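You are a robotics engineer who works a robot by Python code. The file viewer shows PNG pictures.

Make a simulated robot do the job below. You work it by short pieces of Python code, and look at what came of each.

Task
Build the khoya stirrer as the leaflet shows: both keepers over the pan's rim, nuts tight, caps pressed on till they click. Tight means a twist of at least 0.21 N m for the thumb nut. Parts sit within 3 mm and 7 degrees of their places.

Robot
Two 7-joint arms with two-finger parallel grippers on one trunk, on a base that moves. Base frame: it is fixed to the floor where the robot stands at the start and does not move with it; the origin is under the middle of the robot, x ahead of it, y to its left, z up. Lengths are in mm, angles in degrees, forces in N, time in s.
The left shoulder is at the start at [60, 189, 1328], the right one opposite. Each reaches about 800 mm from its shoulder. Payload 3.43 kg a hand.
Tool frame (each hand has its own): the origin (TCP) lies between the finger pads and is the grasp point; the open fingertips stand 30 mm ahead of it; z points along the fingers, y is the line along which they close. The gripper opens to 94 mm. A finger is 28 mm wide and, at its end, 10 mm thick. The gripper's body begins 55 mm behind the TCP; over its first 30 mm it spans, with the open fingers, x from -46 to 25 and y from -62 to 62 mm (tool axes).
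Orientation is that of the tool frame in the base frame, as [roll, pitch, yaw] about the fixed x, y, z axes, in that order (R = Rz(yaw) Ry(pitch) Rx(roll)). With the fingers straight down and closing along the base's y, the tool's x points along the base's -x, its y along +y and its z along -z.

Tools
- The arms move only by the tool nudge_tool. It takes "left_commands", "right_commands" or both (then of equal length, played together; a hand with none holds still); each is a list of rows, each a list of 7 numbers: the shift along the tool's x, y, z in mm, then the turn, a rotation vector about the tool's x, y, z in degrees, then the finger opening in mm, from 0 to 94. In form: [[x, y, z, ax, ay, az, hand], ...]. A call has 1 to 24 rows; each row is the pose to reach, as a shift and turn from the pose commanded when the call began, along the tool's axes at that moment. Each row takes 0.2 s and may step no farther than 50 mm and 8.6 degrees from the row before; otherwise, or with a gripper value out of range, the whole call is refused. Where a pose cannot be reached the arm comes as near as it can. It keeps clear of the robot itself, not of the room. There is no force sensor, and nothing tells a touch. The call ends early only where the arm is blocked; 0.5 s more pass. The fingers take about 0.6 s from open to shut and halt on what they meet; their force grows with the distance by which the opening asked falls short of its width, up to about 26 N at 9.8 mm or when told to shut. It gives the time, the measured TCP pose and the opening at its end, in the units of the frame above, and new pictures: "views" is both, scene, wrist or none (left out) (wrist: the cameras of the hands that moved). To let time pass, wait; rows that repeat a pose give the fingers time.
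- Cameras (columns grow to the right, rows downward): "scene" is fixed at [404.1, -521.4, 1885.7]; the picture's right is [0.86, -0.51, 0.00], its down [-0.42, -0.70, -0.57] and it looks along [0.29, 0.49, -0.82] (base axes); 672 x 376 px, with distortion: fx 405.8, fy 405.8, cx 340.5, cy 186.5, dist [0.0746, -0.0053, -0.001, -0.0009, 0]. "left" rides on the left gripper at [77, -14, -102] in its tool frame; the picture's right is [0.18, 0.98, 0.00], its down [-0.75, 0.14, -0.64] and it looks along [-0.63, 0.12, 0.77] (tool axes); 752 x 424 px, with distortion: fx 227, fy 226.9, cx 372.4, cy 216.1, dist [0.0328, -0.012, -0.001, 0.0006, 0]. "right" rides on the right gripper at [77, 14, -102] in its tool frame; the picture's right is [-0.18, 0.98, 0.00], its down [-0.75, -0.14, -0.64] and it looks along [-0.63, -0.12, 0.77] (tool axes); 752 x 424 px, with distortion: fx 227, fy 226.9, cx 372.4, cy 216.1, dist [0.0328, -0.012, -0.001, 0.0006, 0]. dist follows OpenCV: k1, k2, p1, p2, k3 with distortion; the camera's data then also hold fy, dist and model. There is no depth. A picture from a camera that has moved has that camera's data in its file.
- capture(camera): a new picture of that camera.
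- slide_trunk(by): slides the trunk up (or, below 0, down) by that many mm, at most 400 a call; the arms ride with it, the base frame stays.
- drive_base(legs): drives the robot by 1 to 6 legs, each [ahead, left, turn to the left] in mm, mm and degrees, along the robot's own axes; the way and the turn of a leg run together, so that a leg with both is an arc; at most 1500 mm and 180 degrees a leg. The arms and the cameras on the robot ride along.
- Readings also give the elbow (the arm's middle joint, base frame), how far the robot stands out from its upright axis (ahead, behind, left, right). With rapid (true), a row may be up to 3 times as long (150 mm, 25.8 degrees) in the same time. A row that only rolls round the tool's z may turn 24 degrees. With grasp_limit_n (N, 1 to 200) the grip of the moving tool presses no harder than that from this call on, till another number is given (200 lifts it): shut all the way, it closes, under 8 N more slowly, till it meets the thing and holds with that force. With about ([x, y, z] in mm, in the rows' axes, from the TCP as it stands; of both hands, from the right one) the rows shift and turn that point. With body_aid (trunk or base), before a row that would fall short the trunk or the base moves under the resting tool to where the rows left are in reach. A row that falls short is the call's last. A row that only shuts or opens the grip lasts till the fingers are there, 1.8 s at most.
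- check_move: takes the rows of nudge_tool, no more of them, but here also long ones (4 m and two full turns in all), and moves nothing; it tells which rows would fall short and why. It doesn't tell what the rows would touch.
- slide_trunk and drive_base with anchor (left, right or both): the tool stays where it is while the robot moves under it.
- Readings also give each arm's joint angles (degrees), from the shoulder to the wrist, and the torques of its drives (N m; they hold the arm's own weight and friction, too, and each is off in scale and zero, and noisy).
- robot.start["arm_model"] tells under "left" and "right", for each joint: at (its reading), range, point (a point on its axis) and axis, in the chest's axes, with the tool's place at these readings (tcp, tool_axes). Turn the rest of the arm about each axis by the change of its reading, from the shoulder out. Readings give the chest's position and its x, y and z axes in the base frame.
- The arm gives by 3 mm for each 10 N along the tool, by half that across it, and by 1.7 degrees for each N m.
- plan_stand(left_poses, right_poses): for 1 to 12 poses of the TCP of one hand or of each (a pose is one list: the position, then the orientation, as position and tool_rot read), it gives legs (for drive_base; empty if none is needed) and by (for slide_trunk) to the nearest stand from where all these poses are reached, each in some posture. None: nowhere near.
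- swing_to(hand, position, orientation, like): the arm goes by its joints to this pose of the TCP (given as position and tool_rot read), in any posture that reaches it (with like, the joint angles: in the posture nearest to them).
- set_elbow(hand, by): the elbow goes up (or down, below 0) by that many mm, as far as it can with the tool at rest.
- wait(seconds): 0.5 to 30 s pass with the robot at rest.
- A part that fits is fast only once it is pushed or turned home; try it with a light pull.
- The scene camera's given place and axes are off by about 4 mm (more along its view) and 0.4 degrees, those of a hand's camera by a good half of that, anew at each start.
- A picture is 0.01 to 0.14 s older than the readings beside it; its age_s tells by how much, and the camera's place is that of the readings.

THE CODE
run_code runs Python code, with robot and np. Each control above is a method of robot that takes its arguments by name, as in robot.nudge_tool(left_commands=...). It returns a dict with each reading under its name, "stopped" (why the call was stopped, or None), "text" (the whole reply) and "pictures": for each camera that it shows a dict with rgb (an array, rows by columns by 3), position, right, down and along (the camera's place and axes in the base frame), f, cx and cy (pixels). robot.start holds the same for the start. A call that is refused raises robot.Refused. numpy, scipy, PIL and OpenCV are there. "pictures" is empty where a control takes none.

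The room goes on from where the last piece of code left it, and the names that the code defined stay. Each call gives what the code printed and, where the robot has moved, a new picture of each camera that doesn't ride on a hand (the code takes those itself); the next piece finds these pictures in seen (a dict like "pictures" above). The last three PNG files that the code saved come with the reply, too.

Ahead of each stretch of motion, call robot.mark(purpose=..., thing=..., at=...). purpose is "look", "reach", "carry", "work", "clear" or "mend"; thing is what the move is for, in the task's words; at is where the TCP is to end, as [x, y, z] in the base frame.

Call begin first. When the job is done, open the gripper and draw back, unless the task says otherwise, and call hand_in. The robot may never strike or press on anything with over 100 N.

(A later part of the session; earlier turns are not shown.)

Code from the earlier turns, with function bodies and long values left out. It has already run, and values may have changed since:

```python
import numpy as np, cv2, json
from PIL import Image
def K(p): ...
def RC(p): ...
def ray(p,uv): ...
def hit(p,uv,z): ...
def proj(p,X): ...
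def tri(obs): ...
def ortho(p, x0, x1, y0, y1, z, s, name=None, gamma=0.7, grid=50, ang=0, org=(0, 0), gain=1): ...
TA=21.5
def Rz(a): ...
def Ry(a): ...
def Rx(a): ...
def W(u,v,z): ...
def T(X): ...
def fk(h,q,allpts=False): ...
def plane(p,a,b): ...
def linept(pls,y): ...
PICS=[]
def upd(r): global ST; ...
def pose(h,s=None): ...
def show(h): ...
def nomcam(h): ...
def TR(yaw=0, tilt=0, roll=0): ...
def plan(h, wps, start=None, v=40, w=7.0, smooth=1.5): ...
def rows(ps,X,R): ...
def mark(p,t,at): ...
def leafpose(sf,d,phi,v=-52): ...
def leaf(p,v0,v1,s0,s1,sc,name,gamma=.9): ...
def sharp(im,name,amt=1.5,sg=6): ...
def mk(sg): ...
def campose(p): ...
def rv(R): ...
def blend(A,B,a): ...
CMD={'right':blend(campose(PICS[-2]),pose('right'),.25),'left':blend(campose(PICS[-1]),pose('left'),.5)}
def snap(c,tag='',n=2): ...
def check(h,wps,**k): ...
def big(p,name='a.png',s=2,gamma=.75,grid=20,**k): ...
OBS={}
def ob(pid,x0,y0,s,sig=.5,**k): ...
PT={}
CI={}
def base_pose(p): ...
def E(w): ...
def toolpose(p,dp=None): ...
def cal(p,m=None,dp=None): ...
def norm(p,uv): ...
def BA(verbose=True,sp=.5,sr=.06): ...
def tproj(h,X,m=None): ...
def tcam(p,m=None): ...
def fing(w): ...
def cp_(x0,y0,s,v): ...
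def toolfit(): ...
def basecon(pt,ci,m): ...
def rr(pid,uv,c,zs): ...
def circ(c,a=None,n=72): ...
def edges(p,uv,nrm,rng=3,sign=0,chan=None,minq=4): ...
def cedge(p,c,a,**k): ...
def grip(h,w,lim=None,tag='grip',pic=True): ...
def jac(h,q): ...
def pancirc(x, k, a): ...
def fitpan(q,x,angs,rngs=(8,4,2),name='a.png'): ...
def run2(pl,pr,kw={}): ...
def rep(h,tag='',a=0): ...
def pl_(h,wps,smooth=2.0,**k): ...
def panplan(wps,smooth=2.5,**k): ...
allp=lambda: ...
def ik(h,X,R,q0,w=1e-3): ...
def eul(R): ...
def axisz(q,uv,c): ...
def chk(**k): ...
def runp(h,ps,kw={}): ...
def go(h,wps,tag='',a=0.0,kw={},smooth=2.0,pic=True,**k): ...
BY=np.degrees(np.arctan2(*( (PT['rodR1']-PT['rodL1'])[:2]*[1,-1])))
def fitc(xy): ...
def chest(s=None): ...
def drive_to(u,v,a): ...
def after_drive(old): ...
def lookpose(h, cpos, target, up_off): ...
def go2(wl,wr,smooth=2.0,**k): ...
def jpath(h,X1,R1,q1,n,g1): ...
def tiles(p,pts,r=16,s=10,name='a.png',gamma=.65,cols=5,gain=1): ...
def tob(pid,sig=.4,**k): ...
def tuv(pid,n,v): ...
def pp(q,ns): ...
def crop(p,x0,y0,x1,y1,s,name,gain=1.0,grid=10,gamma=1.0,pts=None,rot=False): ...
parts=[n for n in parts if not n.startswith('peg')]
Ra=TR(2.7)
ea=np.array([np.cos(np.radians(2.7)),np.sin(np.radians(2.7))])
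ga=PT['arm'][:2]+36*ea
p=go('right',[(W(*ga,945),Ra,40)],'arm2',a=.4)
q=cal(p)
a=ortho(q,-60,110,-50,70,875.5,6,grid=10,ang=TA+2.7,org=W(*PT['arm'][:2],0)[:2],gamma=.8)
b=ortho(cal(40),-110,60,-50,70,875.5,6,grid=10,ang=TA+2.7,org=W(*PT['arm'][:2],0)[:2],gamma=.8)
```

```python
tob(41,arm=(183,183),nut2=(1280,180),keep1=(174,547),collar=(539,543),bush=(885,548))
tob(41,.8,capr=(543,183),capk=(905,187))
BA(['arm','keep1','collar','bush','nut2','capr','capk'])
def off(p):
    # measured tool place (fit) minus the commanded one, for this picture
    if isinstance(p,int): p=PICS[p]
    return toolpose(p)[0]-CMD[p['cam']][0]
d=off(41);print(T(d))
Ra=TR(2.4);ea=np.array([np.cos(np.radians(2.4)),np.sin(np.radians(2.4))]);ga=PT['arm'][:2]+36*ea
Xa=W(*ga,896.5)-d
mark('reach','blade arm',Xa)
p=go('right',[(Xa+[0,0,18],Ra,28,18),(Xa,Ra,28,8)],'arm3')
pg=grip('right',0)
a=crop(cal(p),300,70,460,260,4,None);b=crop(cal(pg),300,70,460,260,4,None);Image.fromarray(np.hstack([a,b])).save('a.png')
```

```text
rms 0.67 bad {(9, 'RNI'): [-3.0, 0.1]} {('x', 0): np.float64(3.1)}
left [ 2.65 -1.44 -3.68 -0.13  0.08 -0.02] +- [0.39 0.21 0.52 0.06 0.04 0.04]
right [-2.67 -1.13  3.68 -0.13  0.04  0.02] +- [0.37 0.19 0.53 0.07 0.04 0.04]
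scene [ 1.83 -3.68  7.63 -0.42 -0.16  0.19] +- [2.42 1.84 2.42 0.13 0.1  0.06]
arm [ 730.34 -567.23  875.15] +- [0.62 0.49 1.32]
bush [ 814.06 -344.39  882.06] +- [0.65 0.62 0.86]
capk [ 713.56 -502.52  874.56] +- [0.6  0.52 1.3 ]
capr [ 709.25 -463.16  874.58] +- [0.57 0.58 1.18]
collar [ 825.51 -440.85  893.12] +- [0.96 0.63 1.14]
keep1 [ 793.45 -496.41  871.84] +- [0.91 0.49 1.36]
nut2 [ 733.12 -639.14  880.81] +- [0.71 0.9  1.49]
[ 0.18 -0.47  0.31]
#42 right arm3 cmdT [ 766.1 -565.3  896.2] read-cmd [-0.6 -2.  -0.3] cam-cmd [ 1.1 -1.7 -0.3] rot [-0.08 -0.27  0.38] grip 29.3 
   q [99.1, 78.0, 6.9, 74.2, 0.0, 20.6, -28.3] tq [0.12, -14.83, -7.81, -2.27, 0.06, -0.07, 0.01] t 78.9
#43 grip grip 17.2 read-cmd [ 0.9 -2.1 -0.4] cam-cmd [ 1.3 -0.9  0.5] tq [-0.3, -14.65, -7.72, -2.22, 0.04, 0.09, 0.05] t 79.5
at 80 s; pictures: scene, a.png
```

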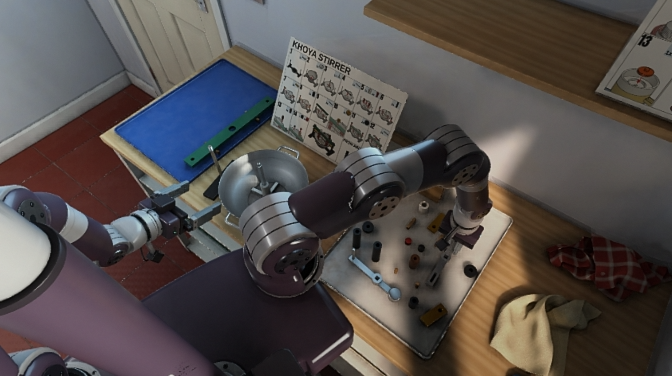

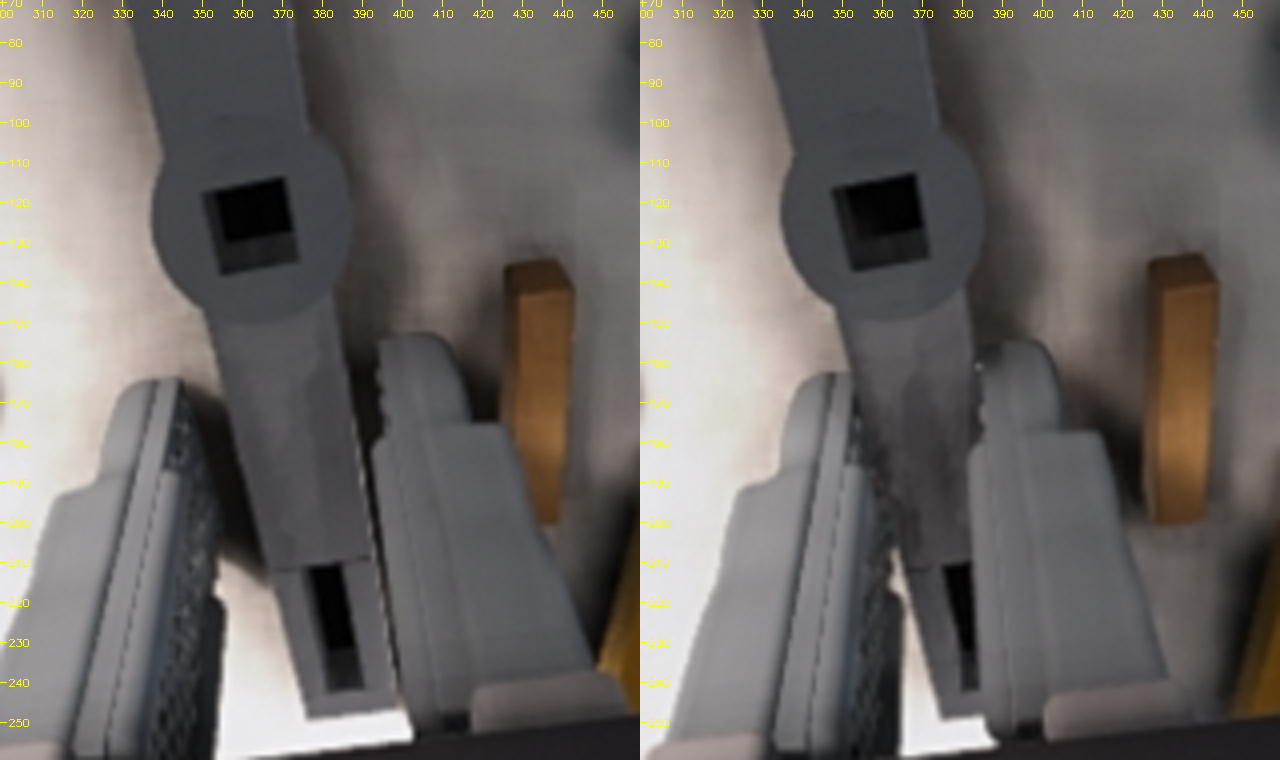

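```python
tq=tcam(pg);zt=896.2-875.2
cs=np.array([hit(tq,cp_(300-160,70,4,v),zt) for v in[(832,187),(917,173),(931,257),(851,273)]]);print(cs,cs.mean(0),[np.linalg.norm(cs[i]-cs[i-1]).round(1) for i in range(4)])
HOLE=cs.mean(0)
Rv=TR(BY+90)
def place(P_,R,inhand): return np.array(P_)-R@inhand
Xh=place(W(*PT['shaft2'][:2],1045.3+5+11),Rv,HOLE);print(T(Xh))
mark('carry','blade arm',Xh-[0,0,101])
p=go('right',[(Xa+[0,0,40],Ra,0,18),(W(720,-430,1075),TR(35),0),(W(600,-130,1100),TR(90),0),(Xh+[0,0,12],Rv,0,30),(Xh,Rv,0,8)],'arm4',a=.4,w=7.5)
pl=rep('left','arm4')
q=cal(p);big(q,'a.png',gamma=.8,pts=proj(q,np.r_[circ(CI['rim2']),allp()]))
crop(cal(pl),220,20,520,220,5,'b.png',rot=True,grid=0)
```

```text
[[42.4  -5.27 21.  ]
 [42.07  5.45 21.  ]
 [31.65  5.26 21.  ]
 [31.52 -5.53 21.  ]] [36.91 -0.02 21.  ] [np.float64(10.9), np.float64(10.7), np.float64(10.4), np.float64(10.8)]
[ 565.96  -20.76 1082.3 ]
#44 right arm4 cmdT [ 566.   -20.8 1082.3] read-cmd [-2.7 -1.4 -2.3] cam-cmd [-0.6 -0.7 -1.9] rot [-0.25 -0.16  0.1 ] grip 17.2 
   q [13.4, 42.2, 11.1, 100.7, -0.6, 26.1, -39.5] tq [-0.55, -12.64, -8.21, -2.98, 0.0, 0.15, 0.08] t 85.3
#45 left arm4 cmdT [ 378.   -49.8 1095.8] read-cmd [-0.4 -0.3 -0.8] cam-cmd [-0.1  0.6 -0.7] rot [0.   0.08 0.03] grip 93.9 
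   q [-26.2, 11.2, 85.5, 69.4, -50.7, -57.1, 11.4] tq [-0.08, -10.05, -9.32, -1.71, 0.2, -1.08, -0.12] t 85.3
at 85 s; pictures: scene, a.png, b.png
```

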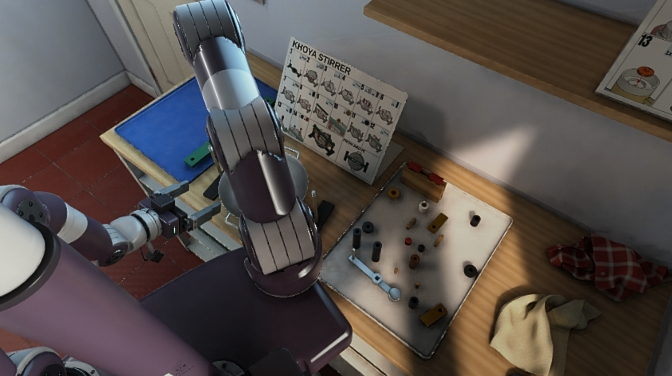

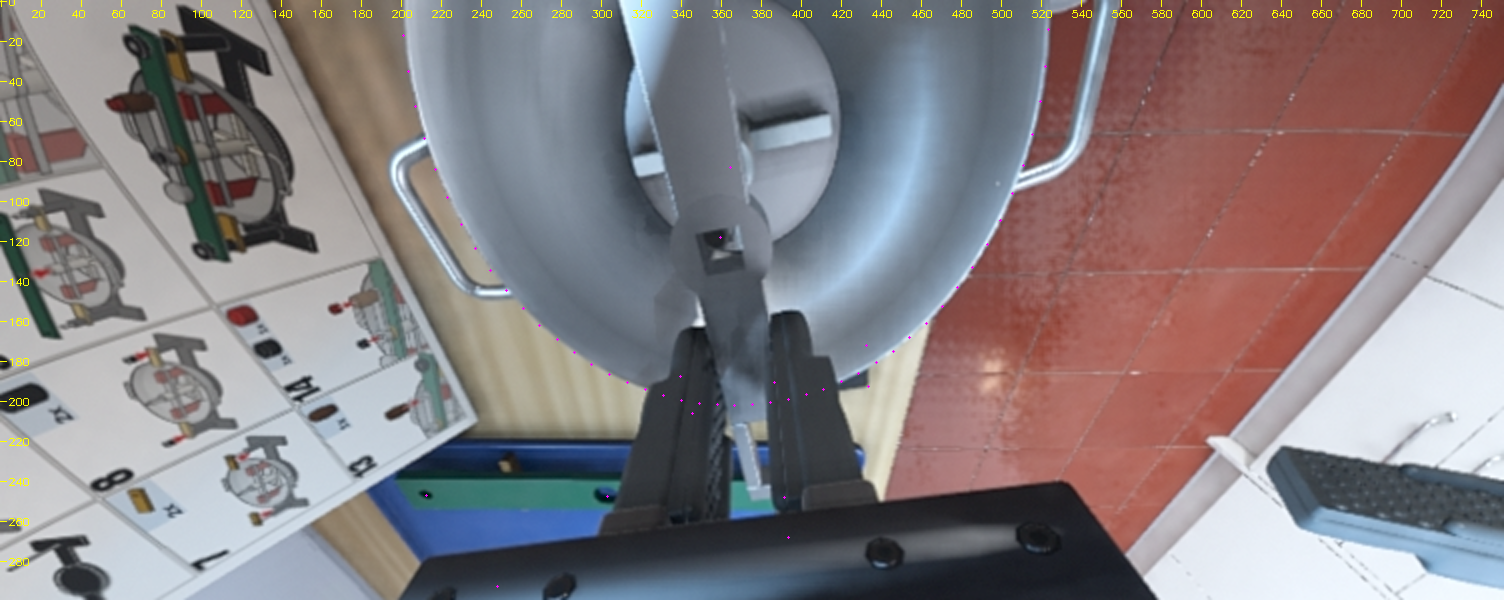

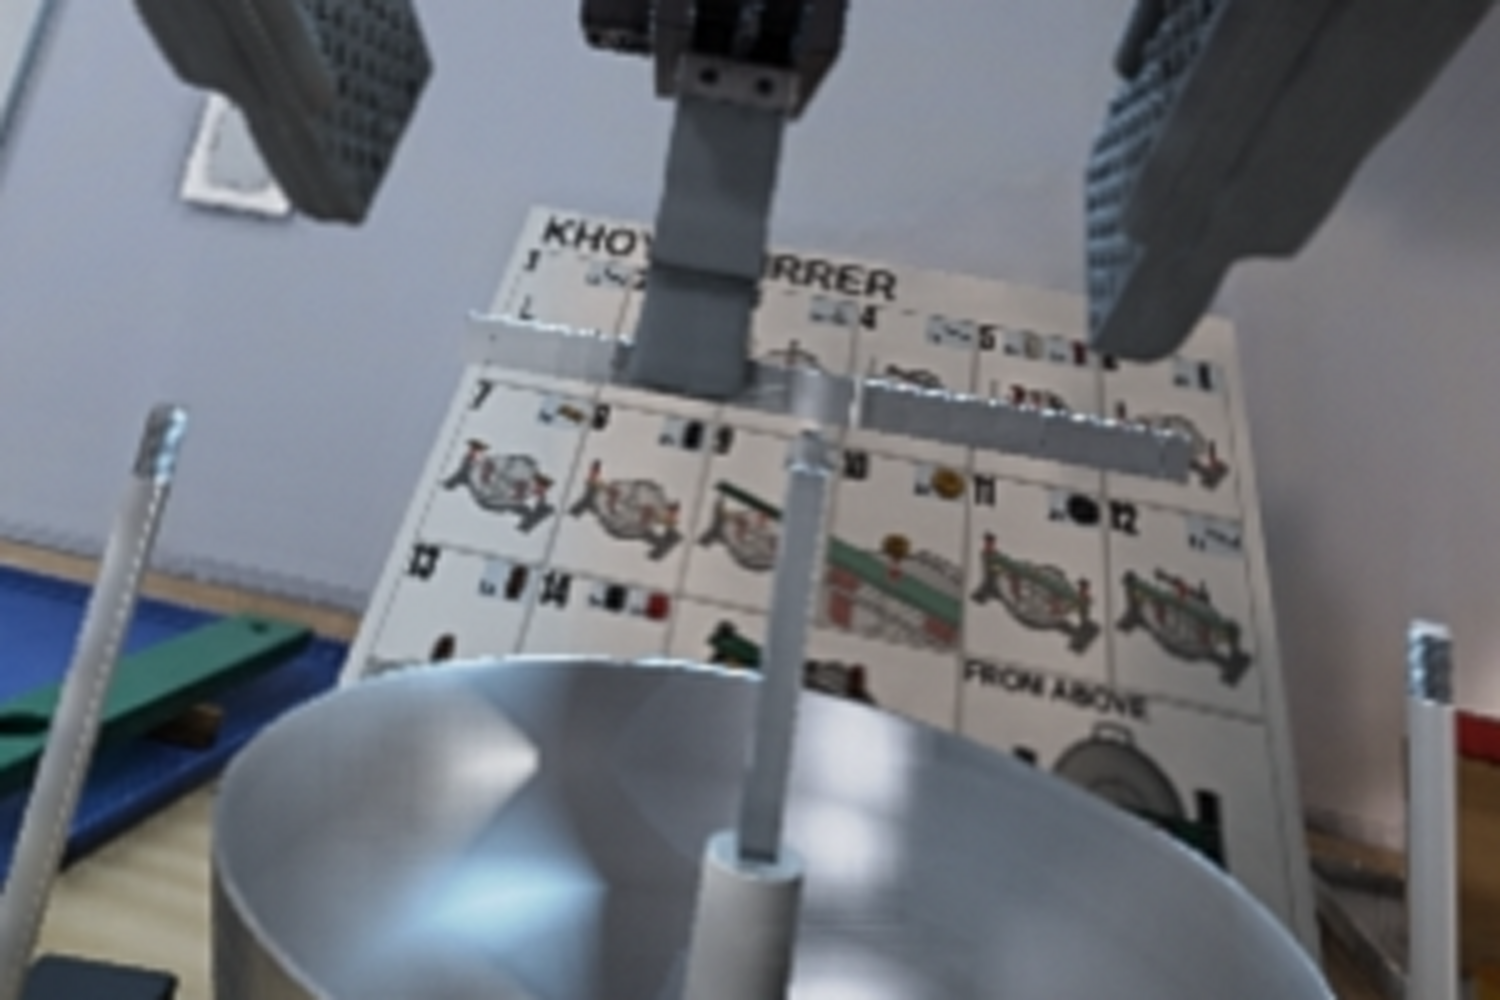

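```python
def sample(p,Wp,shape,gamma=.8,gain=1):
    cc=(Wp.reshape(-1,3)-p['position'])@RC(p);x=cc[:,0]/cc[:,2];y=cc[:,1]/cc[:,2];r2=x*x+y*y;k1,k2,p1,p2,k3=p['dist'];f=1+k1*r2+k2*r2*r2
    u=p['f']*(x*f+2*p1*x*y+p2*(r2+2*x*x))+p['cx'];v=p['fy']*(y*f+p1*(r2+2*y*y)+2*p2*x*y)+p['cy']
    im=cv2.remap(p['rgb'],u.reshape(shape).astype(np.float32),v.reshape(shape).astype(np.float32),cv2.INTER_CUBIC)
    return (np.clip(im/255.*gain,0,1)**gamma*255).astype(np.uint8).copy()
def side(p,c,z0,z1,w=30,s=10,name=None,gamma=.8,gain=1,grid=5,face=None):
    # view on the upright plane through c (table axes), facing the camera or along face; left is +
    o=T(p['position']);d=np.array(c[:2])-o[:2];d/=np.linalg.norm(d);e=np.array([-d[1],d[0]]) if face is None else np.array([np.cos(np.radians(face)),np.sin(np.radians(face))])
    S,Z=np.meshgrid(np.arange(w,-w,-1/s),np.arange(z1,z0,-1/s));Wp=np.stack([c[0]+S*e[0],c[1]+S*e[1],Z],-1)@Rz(TA).T
    im=sample(p,Wp,S.shape,gamma,gain)
    for z in np.arange(np.ceil(z0/grid)*grid,z1,grid):
        r=int(round((z1-z)*s));cv2.putText(im,f'{z:.0f}',(2,r+4),0,.38,(255,255,0),1)
        for y in np.arange(-(w//grid)*grid,w,grid): cv2.circle(im,(int(round((w-y)*s)),r),1,(255,0,255) if y else (0,255,0),-1)
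    if name: Image.fromarray(im).save(name)
    return im
def tview(p,z,cx=0,cy=0,w=15,s=20,name=None,gamma=.7,gain=1,grid=5,rings=()):
    # view on the tool's plane z; up is the tool's -x (away from the camera), left is +y
    Y,X=np.meshgrid(np.arange(cy+w,cy-w,-1/s),np.arange(cx-w,cx+w,1/s));im=sample(tcam(p),np.stack([X,Y,np.full_like(X,z)],-1),X.shape,gamma,gain)
    px=lambda x,y:(int(round((cy+w-y)*s)),int(round((x-cx+w)*s)))
    for x in np.arange(np.ceil((cx-w)/grid)*grid,cx+w,grid):
        cv2.putText(im,f'{x:.0f}',(2,px(x,0)[1]+4),0,.38,(255,255,0),1)
        for y in np.arange(np.ceil((cy-w)/grid)*grid,cy+w,grid): cv2.circle(im,px(x,y),1,(255,0,255),-1)
    for y in np.arange(np.ceil((cy-w)/grid)*grid,cy+w,grid): cv2.putText(im,f'{y:.0f}',(px(0,y)[0]-6,11),0,.38,(255,255,0),1)
    for x,y,r in rings:
        for a in np.radians(np.arange(0,360,15)): cv2.circle(im,px(x+r*np.cos(a),y+r*np.sin(a)),1,(0,255,0),-1)
    cv2.putText(im,f'z={z:.1f}',(im.shape[1]-70,im.shape[0]-6),0,.45,(255,255,0),1)
    if name: Image.fromarray(im).save(name)
    return im
def hs(*ims,name='a.png'):
    H=max(i.shape[0] for i in ims);Image.fromarray(np.hstack([np.pad(i,((0,H-i.shape[0]),(0,3),(0,0))) for i in ims])).save(name)
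def intool(p,Pt):
    X,R=toolpose(p);return R.T@(W(*Pt)-X)
st=intool(p,PT['shaft2']);print(st)
hs(tview(p,21,37,0,rings=[(*HOLE[:2],5.35)]),tview(p,st[2],37,0,rings=[(*st[:2],3.5)]),side(cal(pl),PT['shaft2'],1015,1075,w=25,gamma=1))
```

```text
[36.18 -1.16 35.54]
at 85 s; pictures: a.png
```

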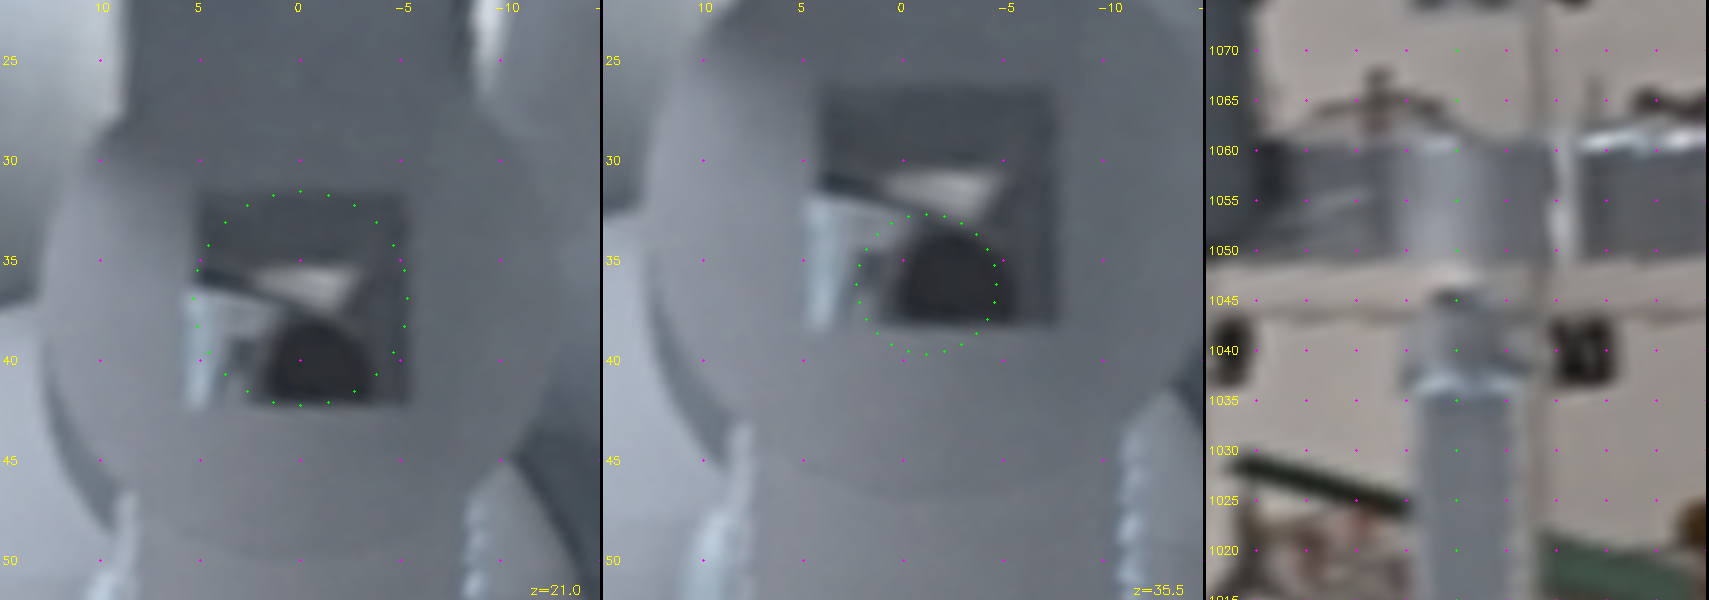

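```python
def tmove(h,dx,dy,dz,tag='',v=5,rot=None,first=True,g=None,smooth=1.5,**k):
    X,R=CMD[h];R2=R if rot is None else R@E(rot);w=[]
    if first and abs(dz)>2 and np.hypot(dx,dy)>.5: w.append((X+R@[dx,dy,0.15*dz if dz>0 else 0],R2,g,v))
    w.append((X+R@[dx,dy,dz],R2,g,v));return go(h,w,tag,smooth=smooth,**k)
p=tmove('right',-0.3,-2.4,9.5,'arm5',v=4);pl=snap('left')
hs(tview(p,21,37,0,rings=[(*HOLE[:2],5.35)]),tview(p,26,37,0,rings=[(*HOLE[:2],3)]),side(cal(pl),PT['shaft2'],1015,1075,w=25,gamma=1))
```

```text
#46 right arm5 cmdT [ 567.8  -20.5 1072. ] read-cmd [-0.5 -0.8 -1.5] cam-cmd [-1.3  1.3  0.2] rot [-0.05 -0.04  0.07] grip 17.2 
   q [13.6, 43.6, 11.4, 99.6, -0.6, 25.4, -39.7] tq [-0.25, -13.33, -7.85, -2.62, 0.03, 0.04, 0.03] t 86.5
at 87 s; pictures: scene, a.png
```

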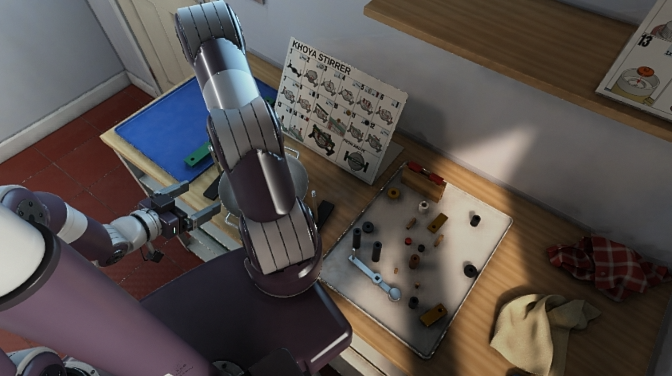

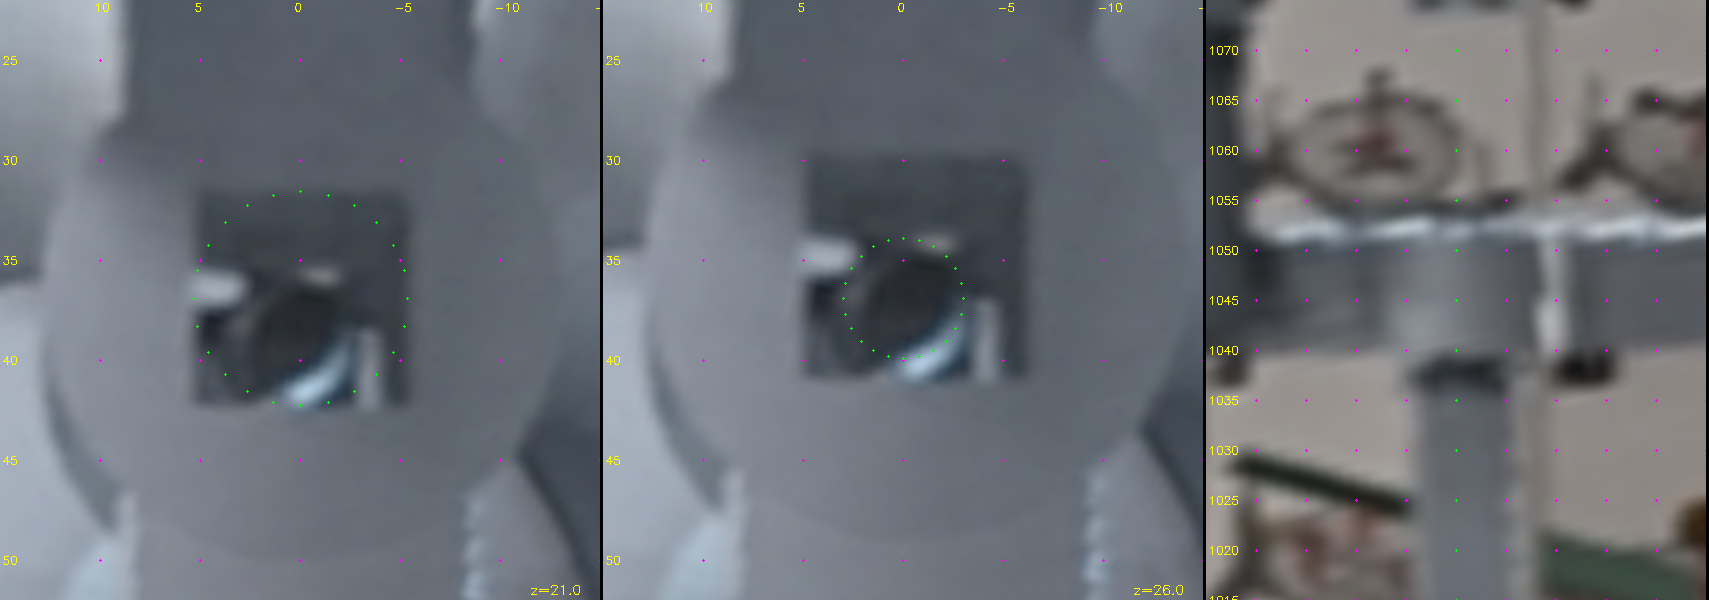

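```python
p=tmove('right',0.2,0,12,'arm6',v=4);pl=snap('left')
hs(tview(p,21,37,0,rings=[(*HOLE[:2],5.35)]),tview(p,14,37,0,rings=[(*HOLE[:2],3)]),side(cal(pl),PT['shaft2'],1015,1075,w=25,gamma=1))
```

```text
#48 right arm6 cmdT [ 567.8  -20.7 1060. ] read-cmd [-1.8 -1.7 -0.8] cam-cmd [-2.6 -0.2 -0.6] rot [-0.12 -0.05  0.12] grip 17.2 
   q [13.7, 45.0, 12.1, 99.1, -0.6, 24.0, -39.7] tq [-0.27, -13.67, -7.73, -2.5, -0.01, 0.01, 0.08] t 87.7
at 88 s; pictures: scene, a.png
```

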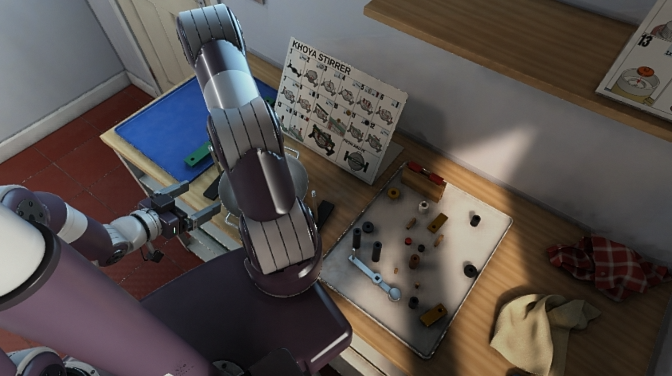

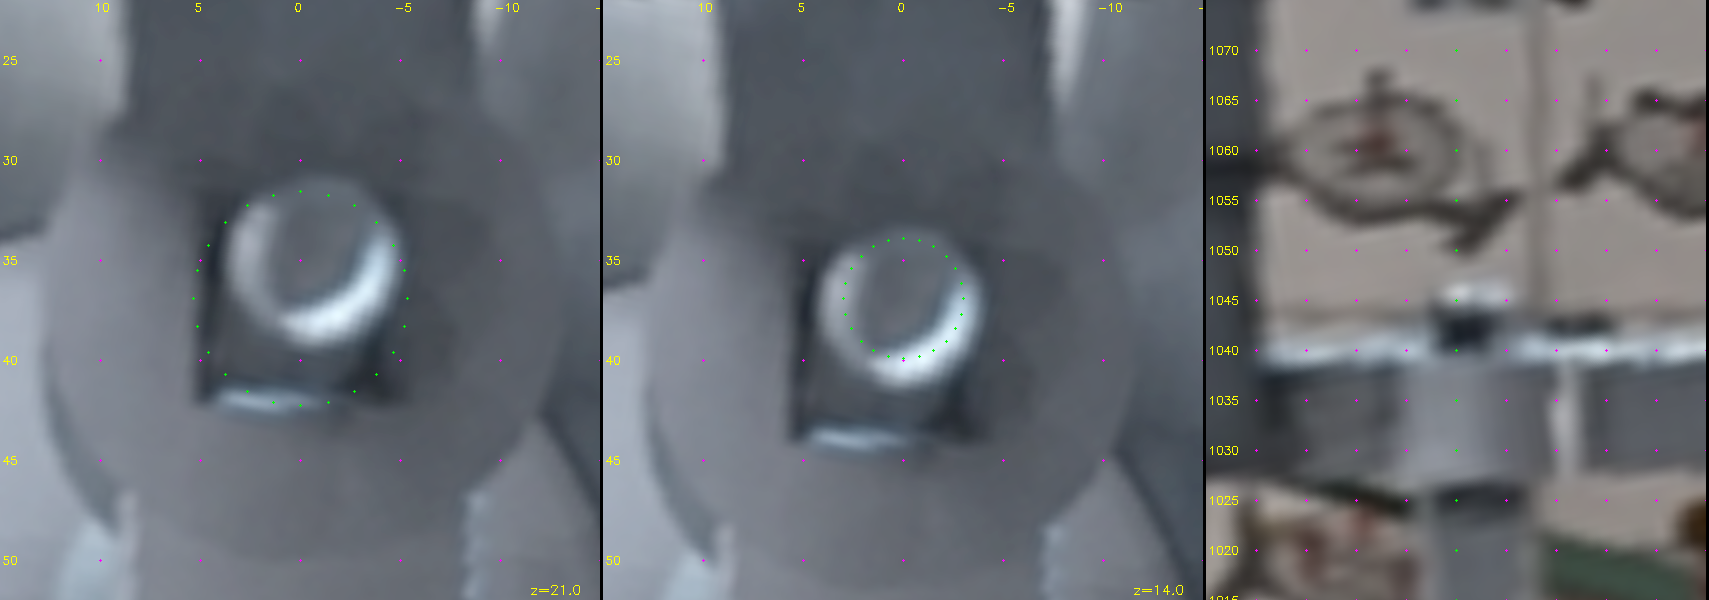

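```python
X,R=CMD['right']
p=go('right',[(X+R@[-0.4,0,70],R,0,16),(X+R@[-0.4,0,79.5],R,0,4)],'arm7');pl=snap('left')
big(p,'b.png',pts=proj(cal(p),np.r_[circ(CI['rim2']),allp()]))
hs(tview(p,21,37,0,rings=[(*HOLE[:2],5.35)]),side(cal(pl),PT['shaft2'],930,1055,w=110,s=5,gamma=1,grid=10,face=BY+90))
```

```text
#50 right arm7 cmdT [567.8 -20.4 980.5] read-cmd [-2.3 -2.9  0.3] cam-cmd [-2.3 -0.4  0.9] rot [-0.27 -0.09  0.04] grip 17.2 
   q [13.6, 56.3, 14.9, 91.7, -1.1, 17.3, -39.2] tq [-0.1, -12.34, -6.99, -2.25, -0.08, -0.16, 0.04] t 89.7
at 90 s; pictures: scene, b.png, a.png
```

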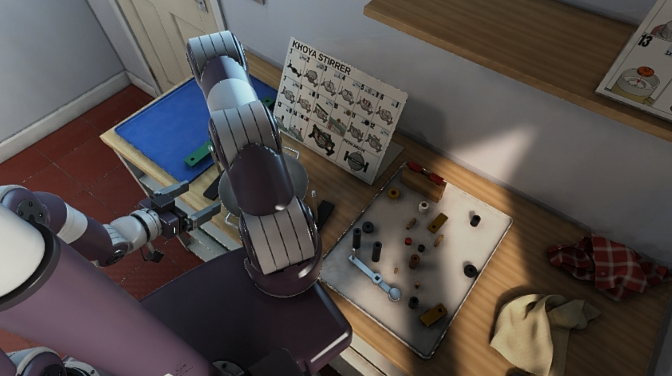

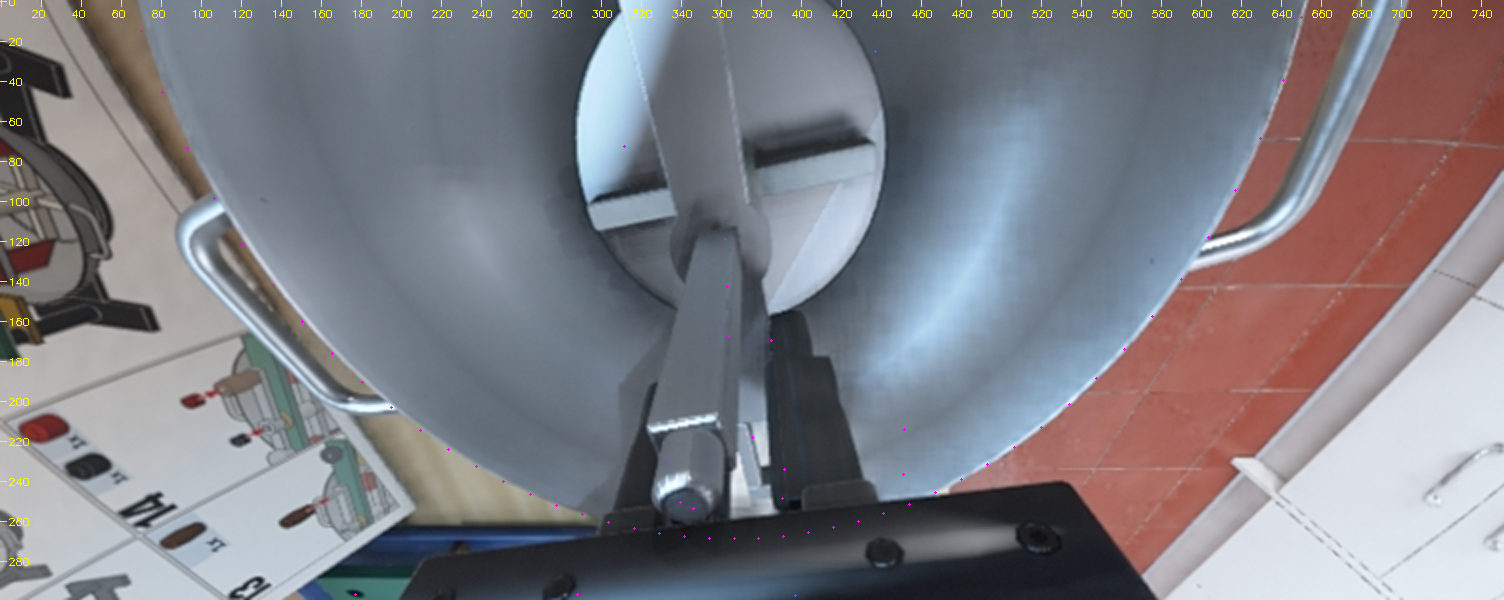

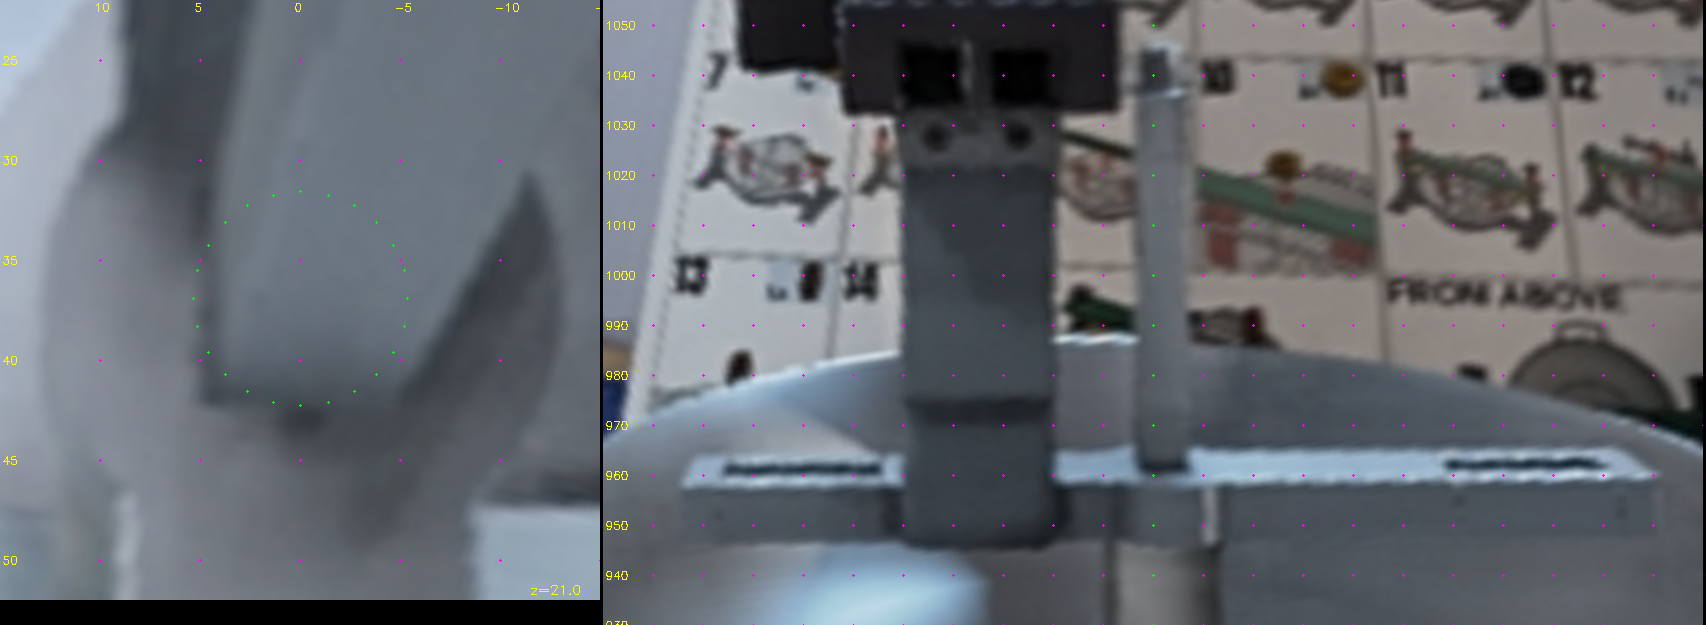

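```python
hs(crop(cal(33),10,155,180,255,6,None,gamma=.6),crop(cal(36),140,150,230,210,8,None,gamma=.6),name='a.png')
hs(crop(cal(0),392,152,456,210,12,None,gamma=.6),crop(cal(29),172,215,245,272,11,None,gamma=.6),name='b.png')
hs(crop(cal(41),470,205,720,310,4,None,gamma=.6),crop(cal(39),160,0,240,85,8,None,gamma=.6),name='c.png')
```

```text
at 90 s; pictures: a.png, b.png, c.png
```

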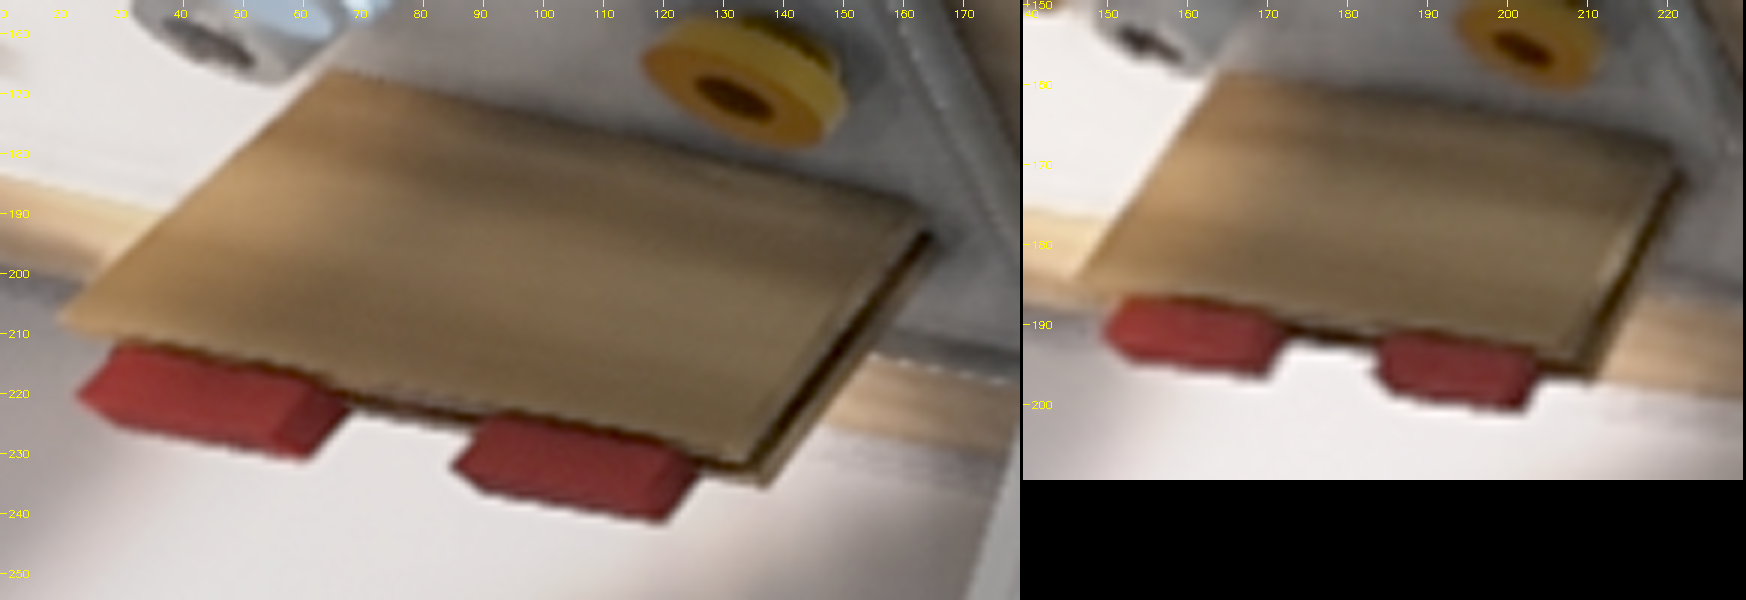

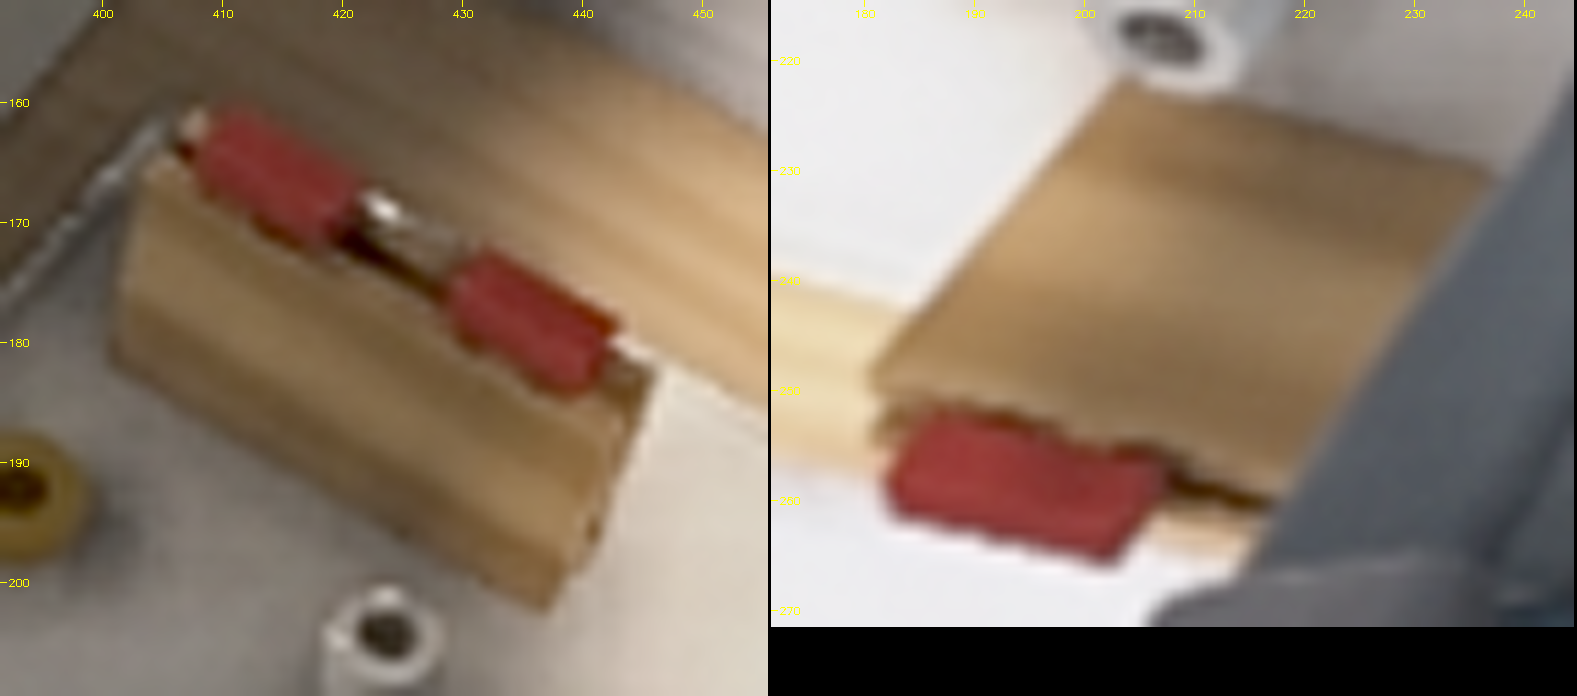

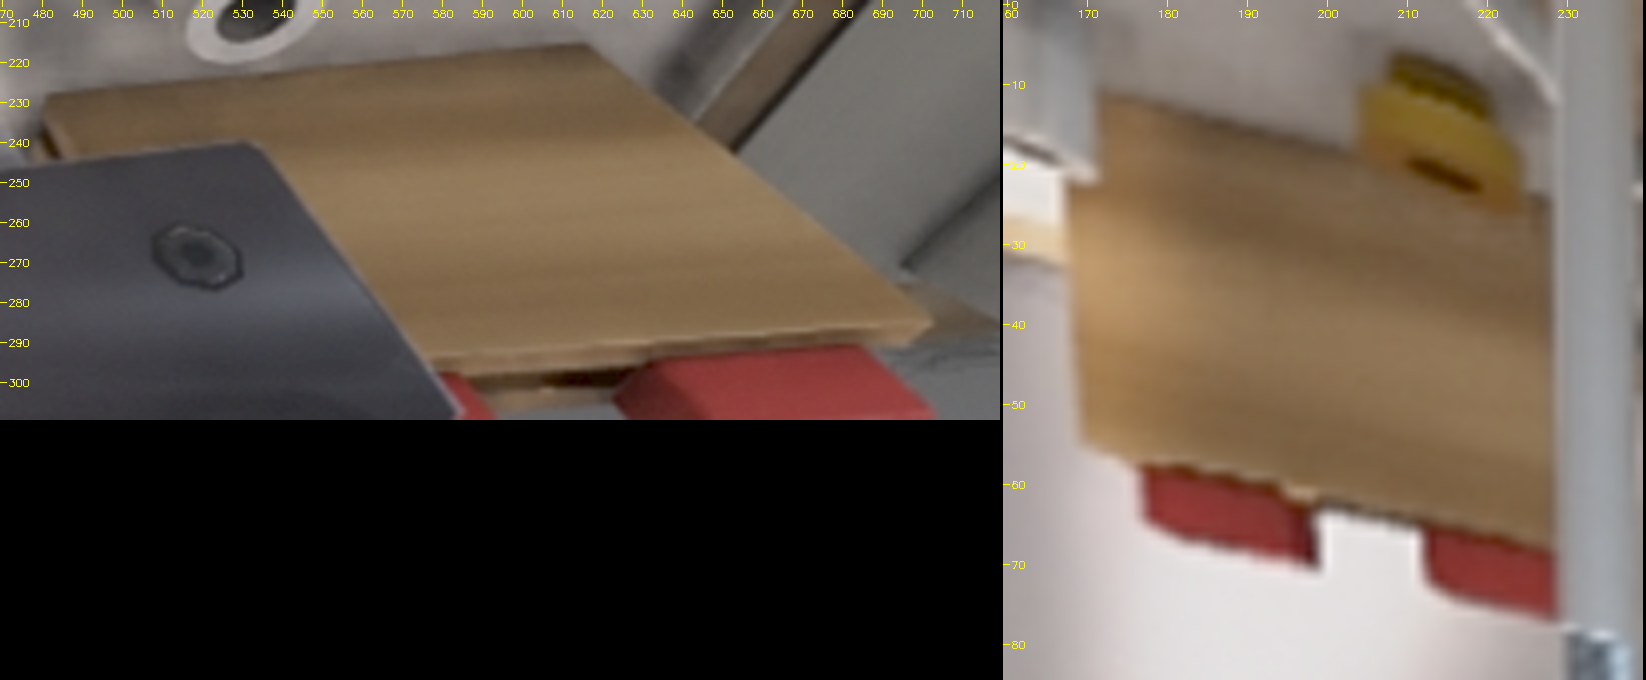

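```python
def tr(*o):
    X,e=tri([(cal(i),cp_(x0,y0,s,v)) for i,x0,y0,s,v in o]);return T(X).round(1),np.abs(e).max()
print('near top R',tr((33,10,155,6,(60,320)),(0,392,152,12,(622,430)),(29,172,215,11,(868-771,378))))
print('near top L',tr((33,10,155,6,(735,461)),(0,392,152,12,(142,175)),(41,470,205,4,(935,321))))
print('near bot R',tr((33,10,155,6,(332,68)),(0,392,152,12,(547,612)),(41,470,205,4,(47,95))))
print('near bot L',tr((33,10,155,6,(920,205)),(0,392,152,12,(108,355)),(41,470,205,4,(588,42))))
print('head R centre',tr((33,10,155,6,(191,427)),(0,392,152,12,(535,315)),(29,172,215,11,(1005-771,520))))
print('head L centre',tr((33,10,155,6,(559,494)),(0,392,152,12,(283,168)),(36,140,150,8,(1449-1023,392))))
print('head R nearR',tr((33,10,155,6,(76,394)),(29,172,215,11,(883-771,482)),(39,160,0,8,(1143-1003,520))))
```

```text
near top R (array([ 875.2, -464.2,  944.4]), np.float64(1.0))
near top L (array([ 872.9, -333.6,  945.3]), np.float64(1.8))
near bot R (array([ 873.5, -463.4,  863.7]), np.float64(0.6))
near bot L (array([ 873.2, -333.9,  863.9]), np.float64(0.9))
head R centre (array([ 882. , -433.9,  960.2]), np.float64(0.5))
head L centre (array([ 883.3, -364.2,  959.3]), np.float64(0.5))
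head R nearR (array([ 878. , -452.7,  960.1]), np.float64(0.8))
at 90 s; pictures: none, as the robot has not moved
```

```python
print('table back',T(hit(cal(30),(405,187),861)))
crop(cal(39),0,180,320,424,4,'a.png',gamma=.7,grid=20)
crop(cal(0),340,0,672,160,4,'b.png',gamma=.7,grid=20)
crop(cal(5),0,330,220,424,5,'c.png',gamma=.7,grid=20)
```

```text
table back [1033.39  560.13  861.  ]
at 90 s; pictures: a.png, b.png, c.png
```

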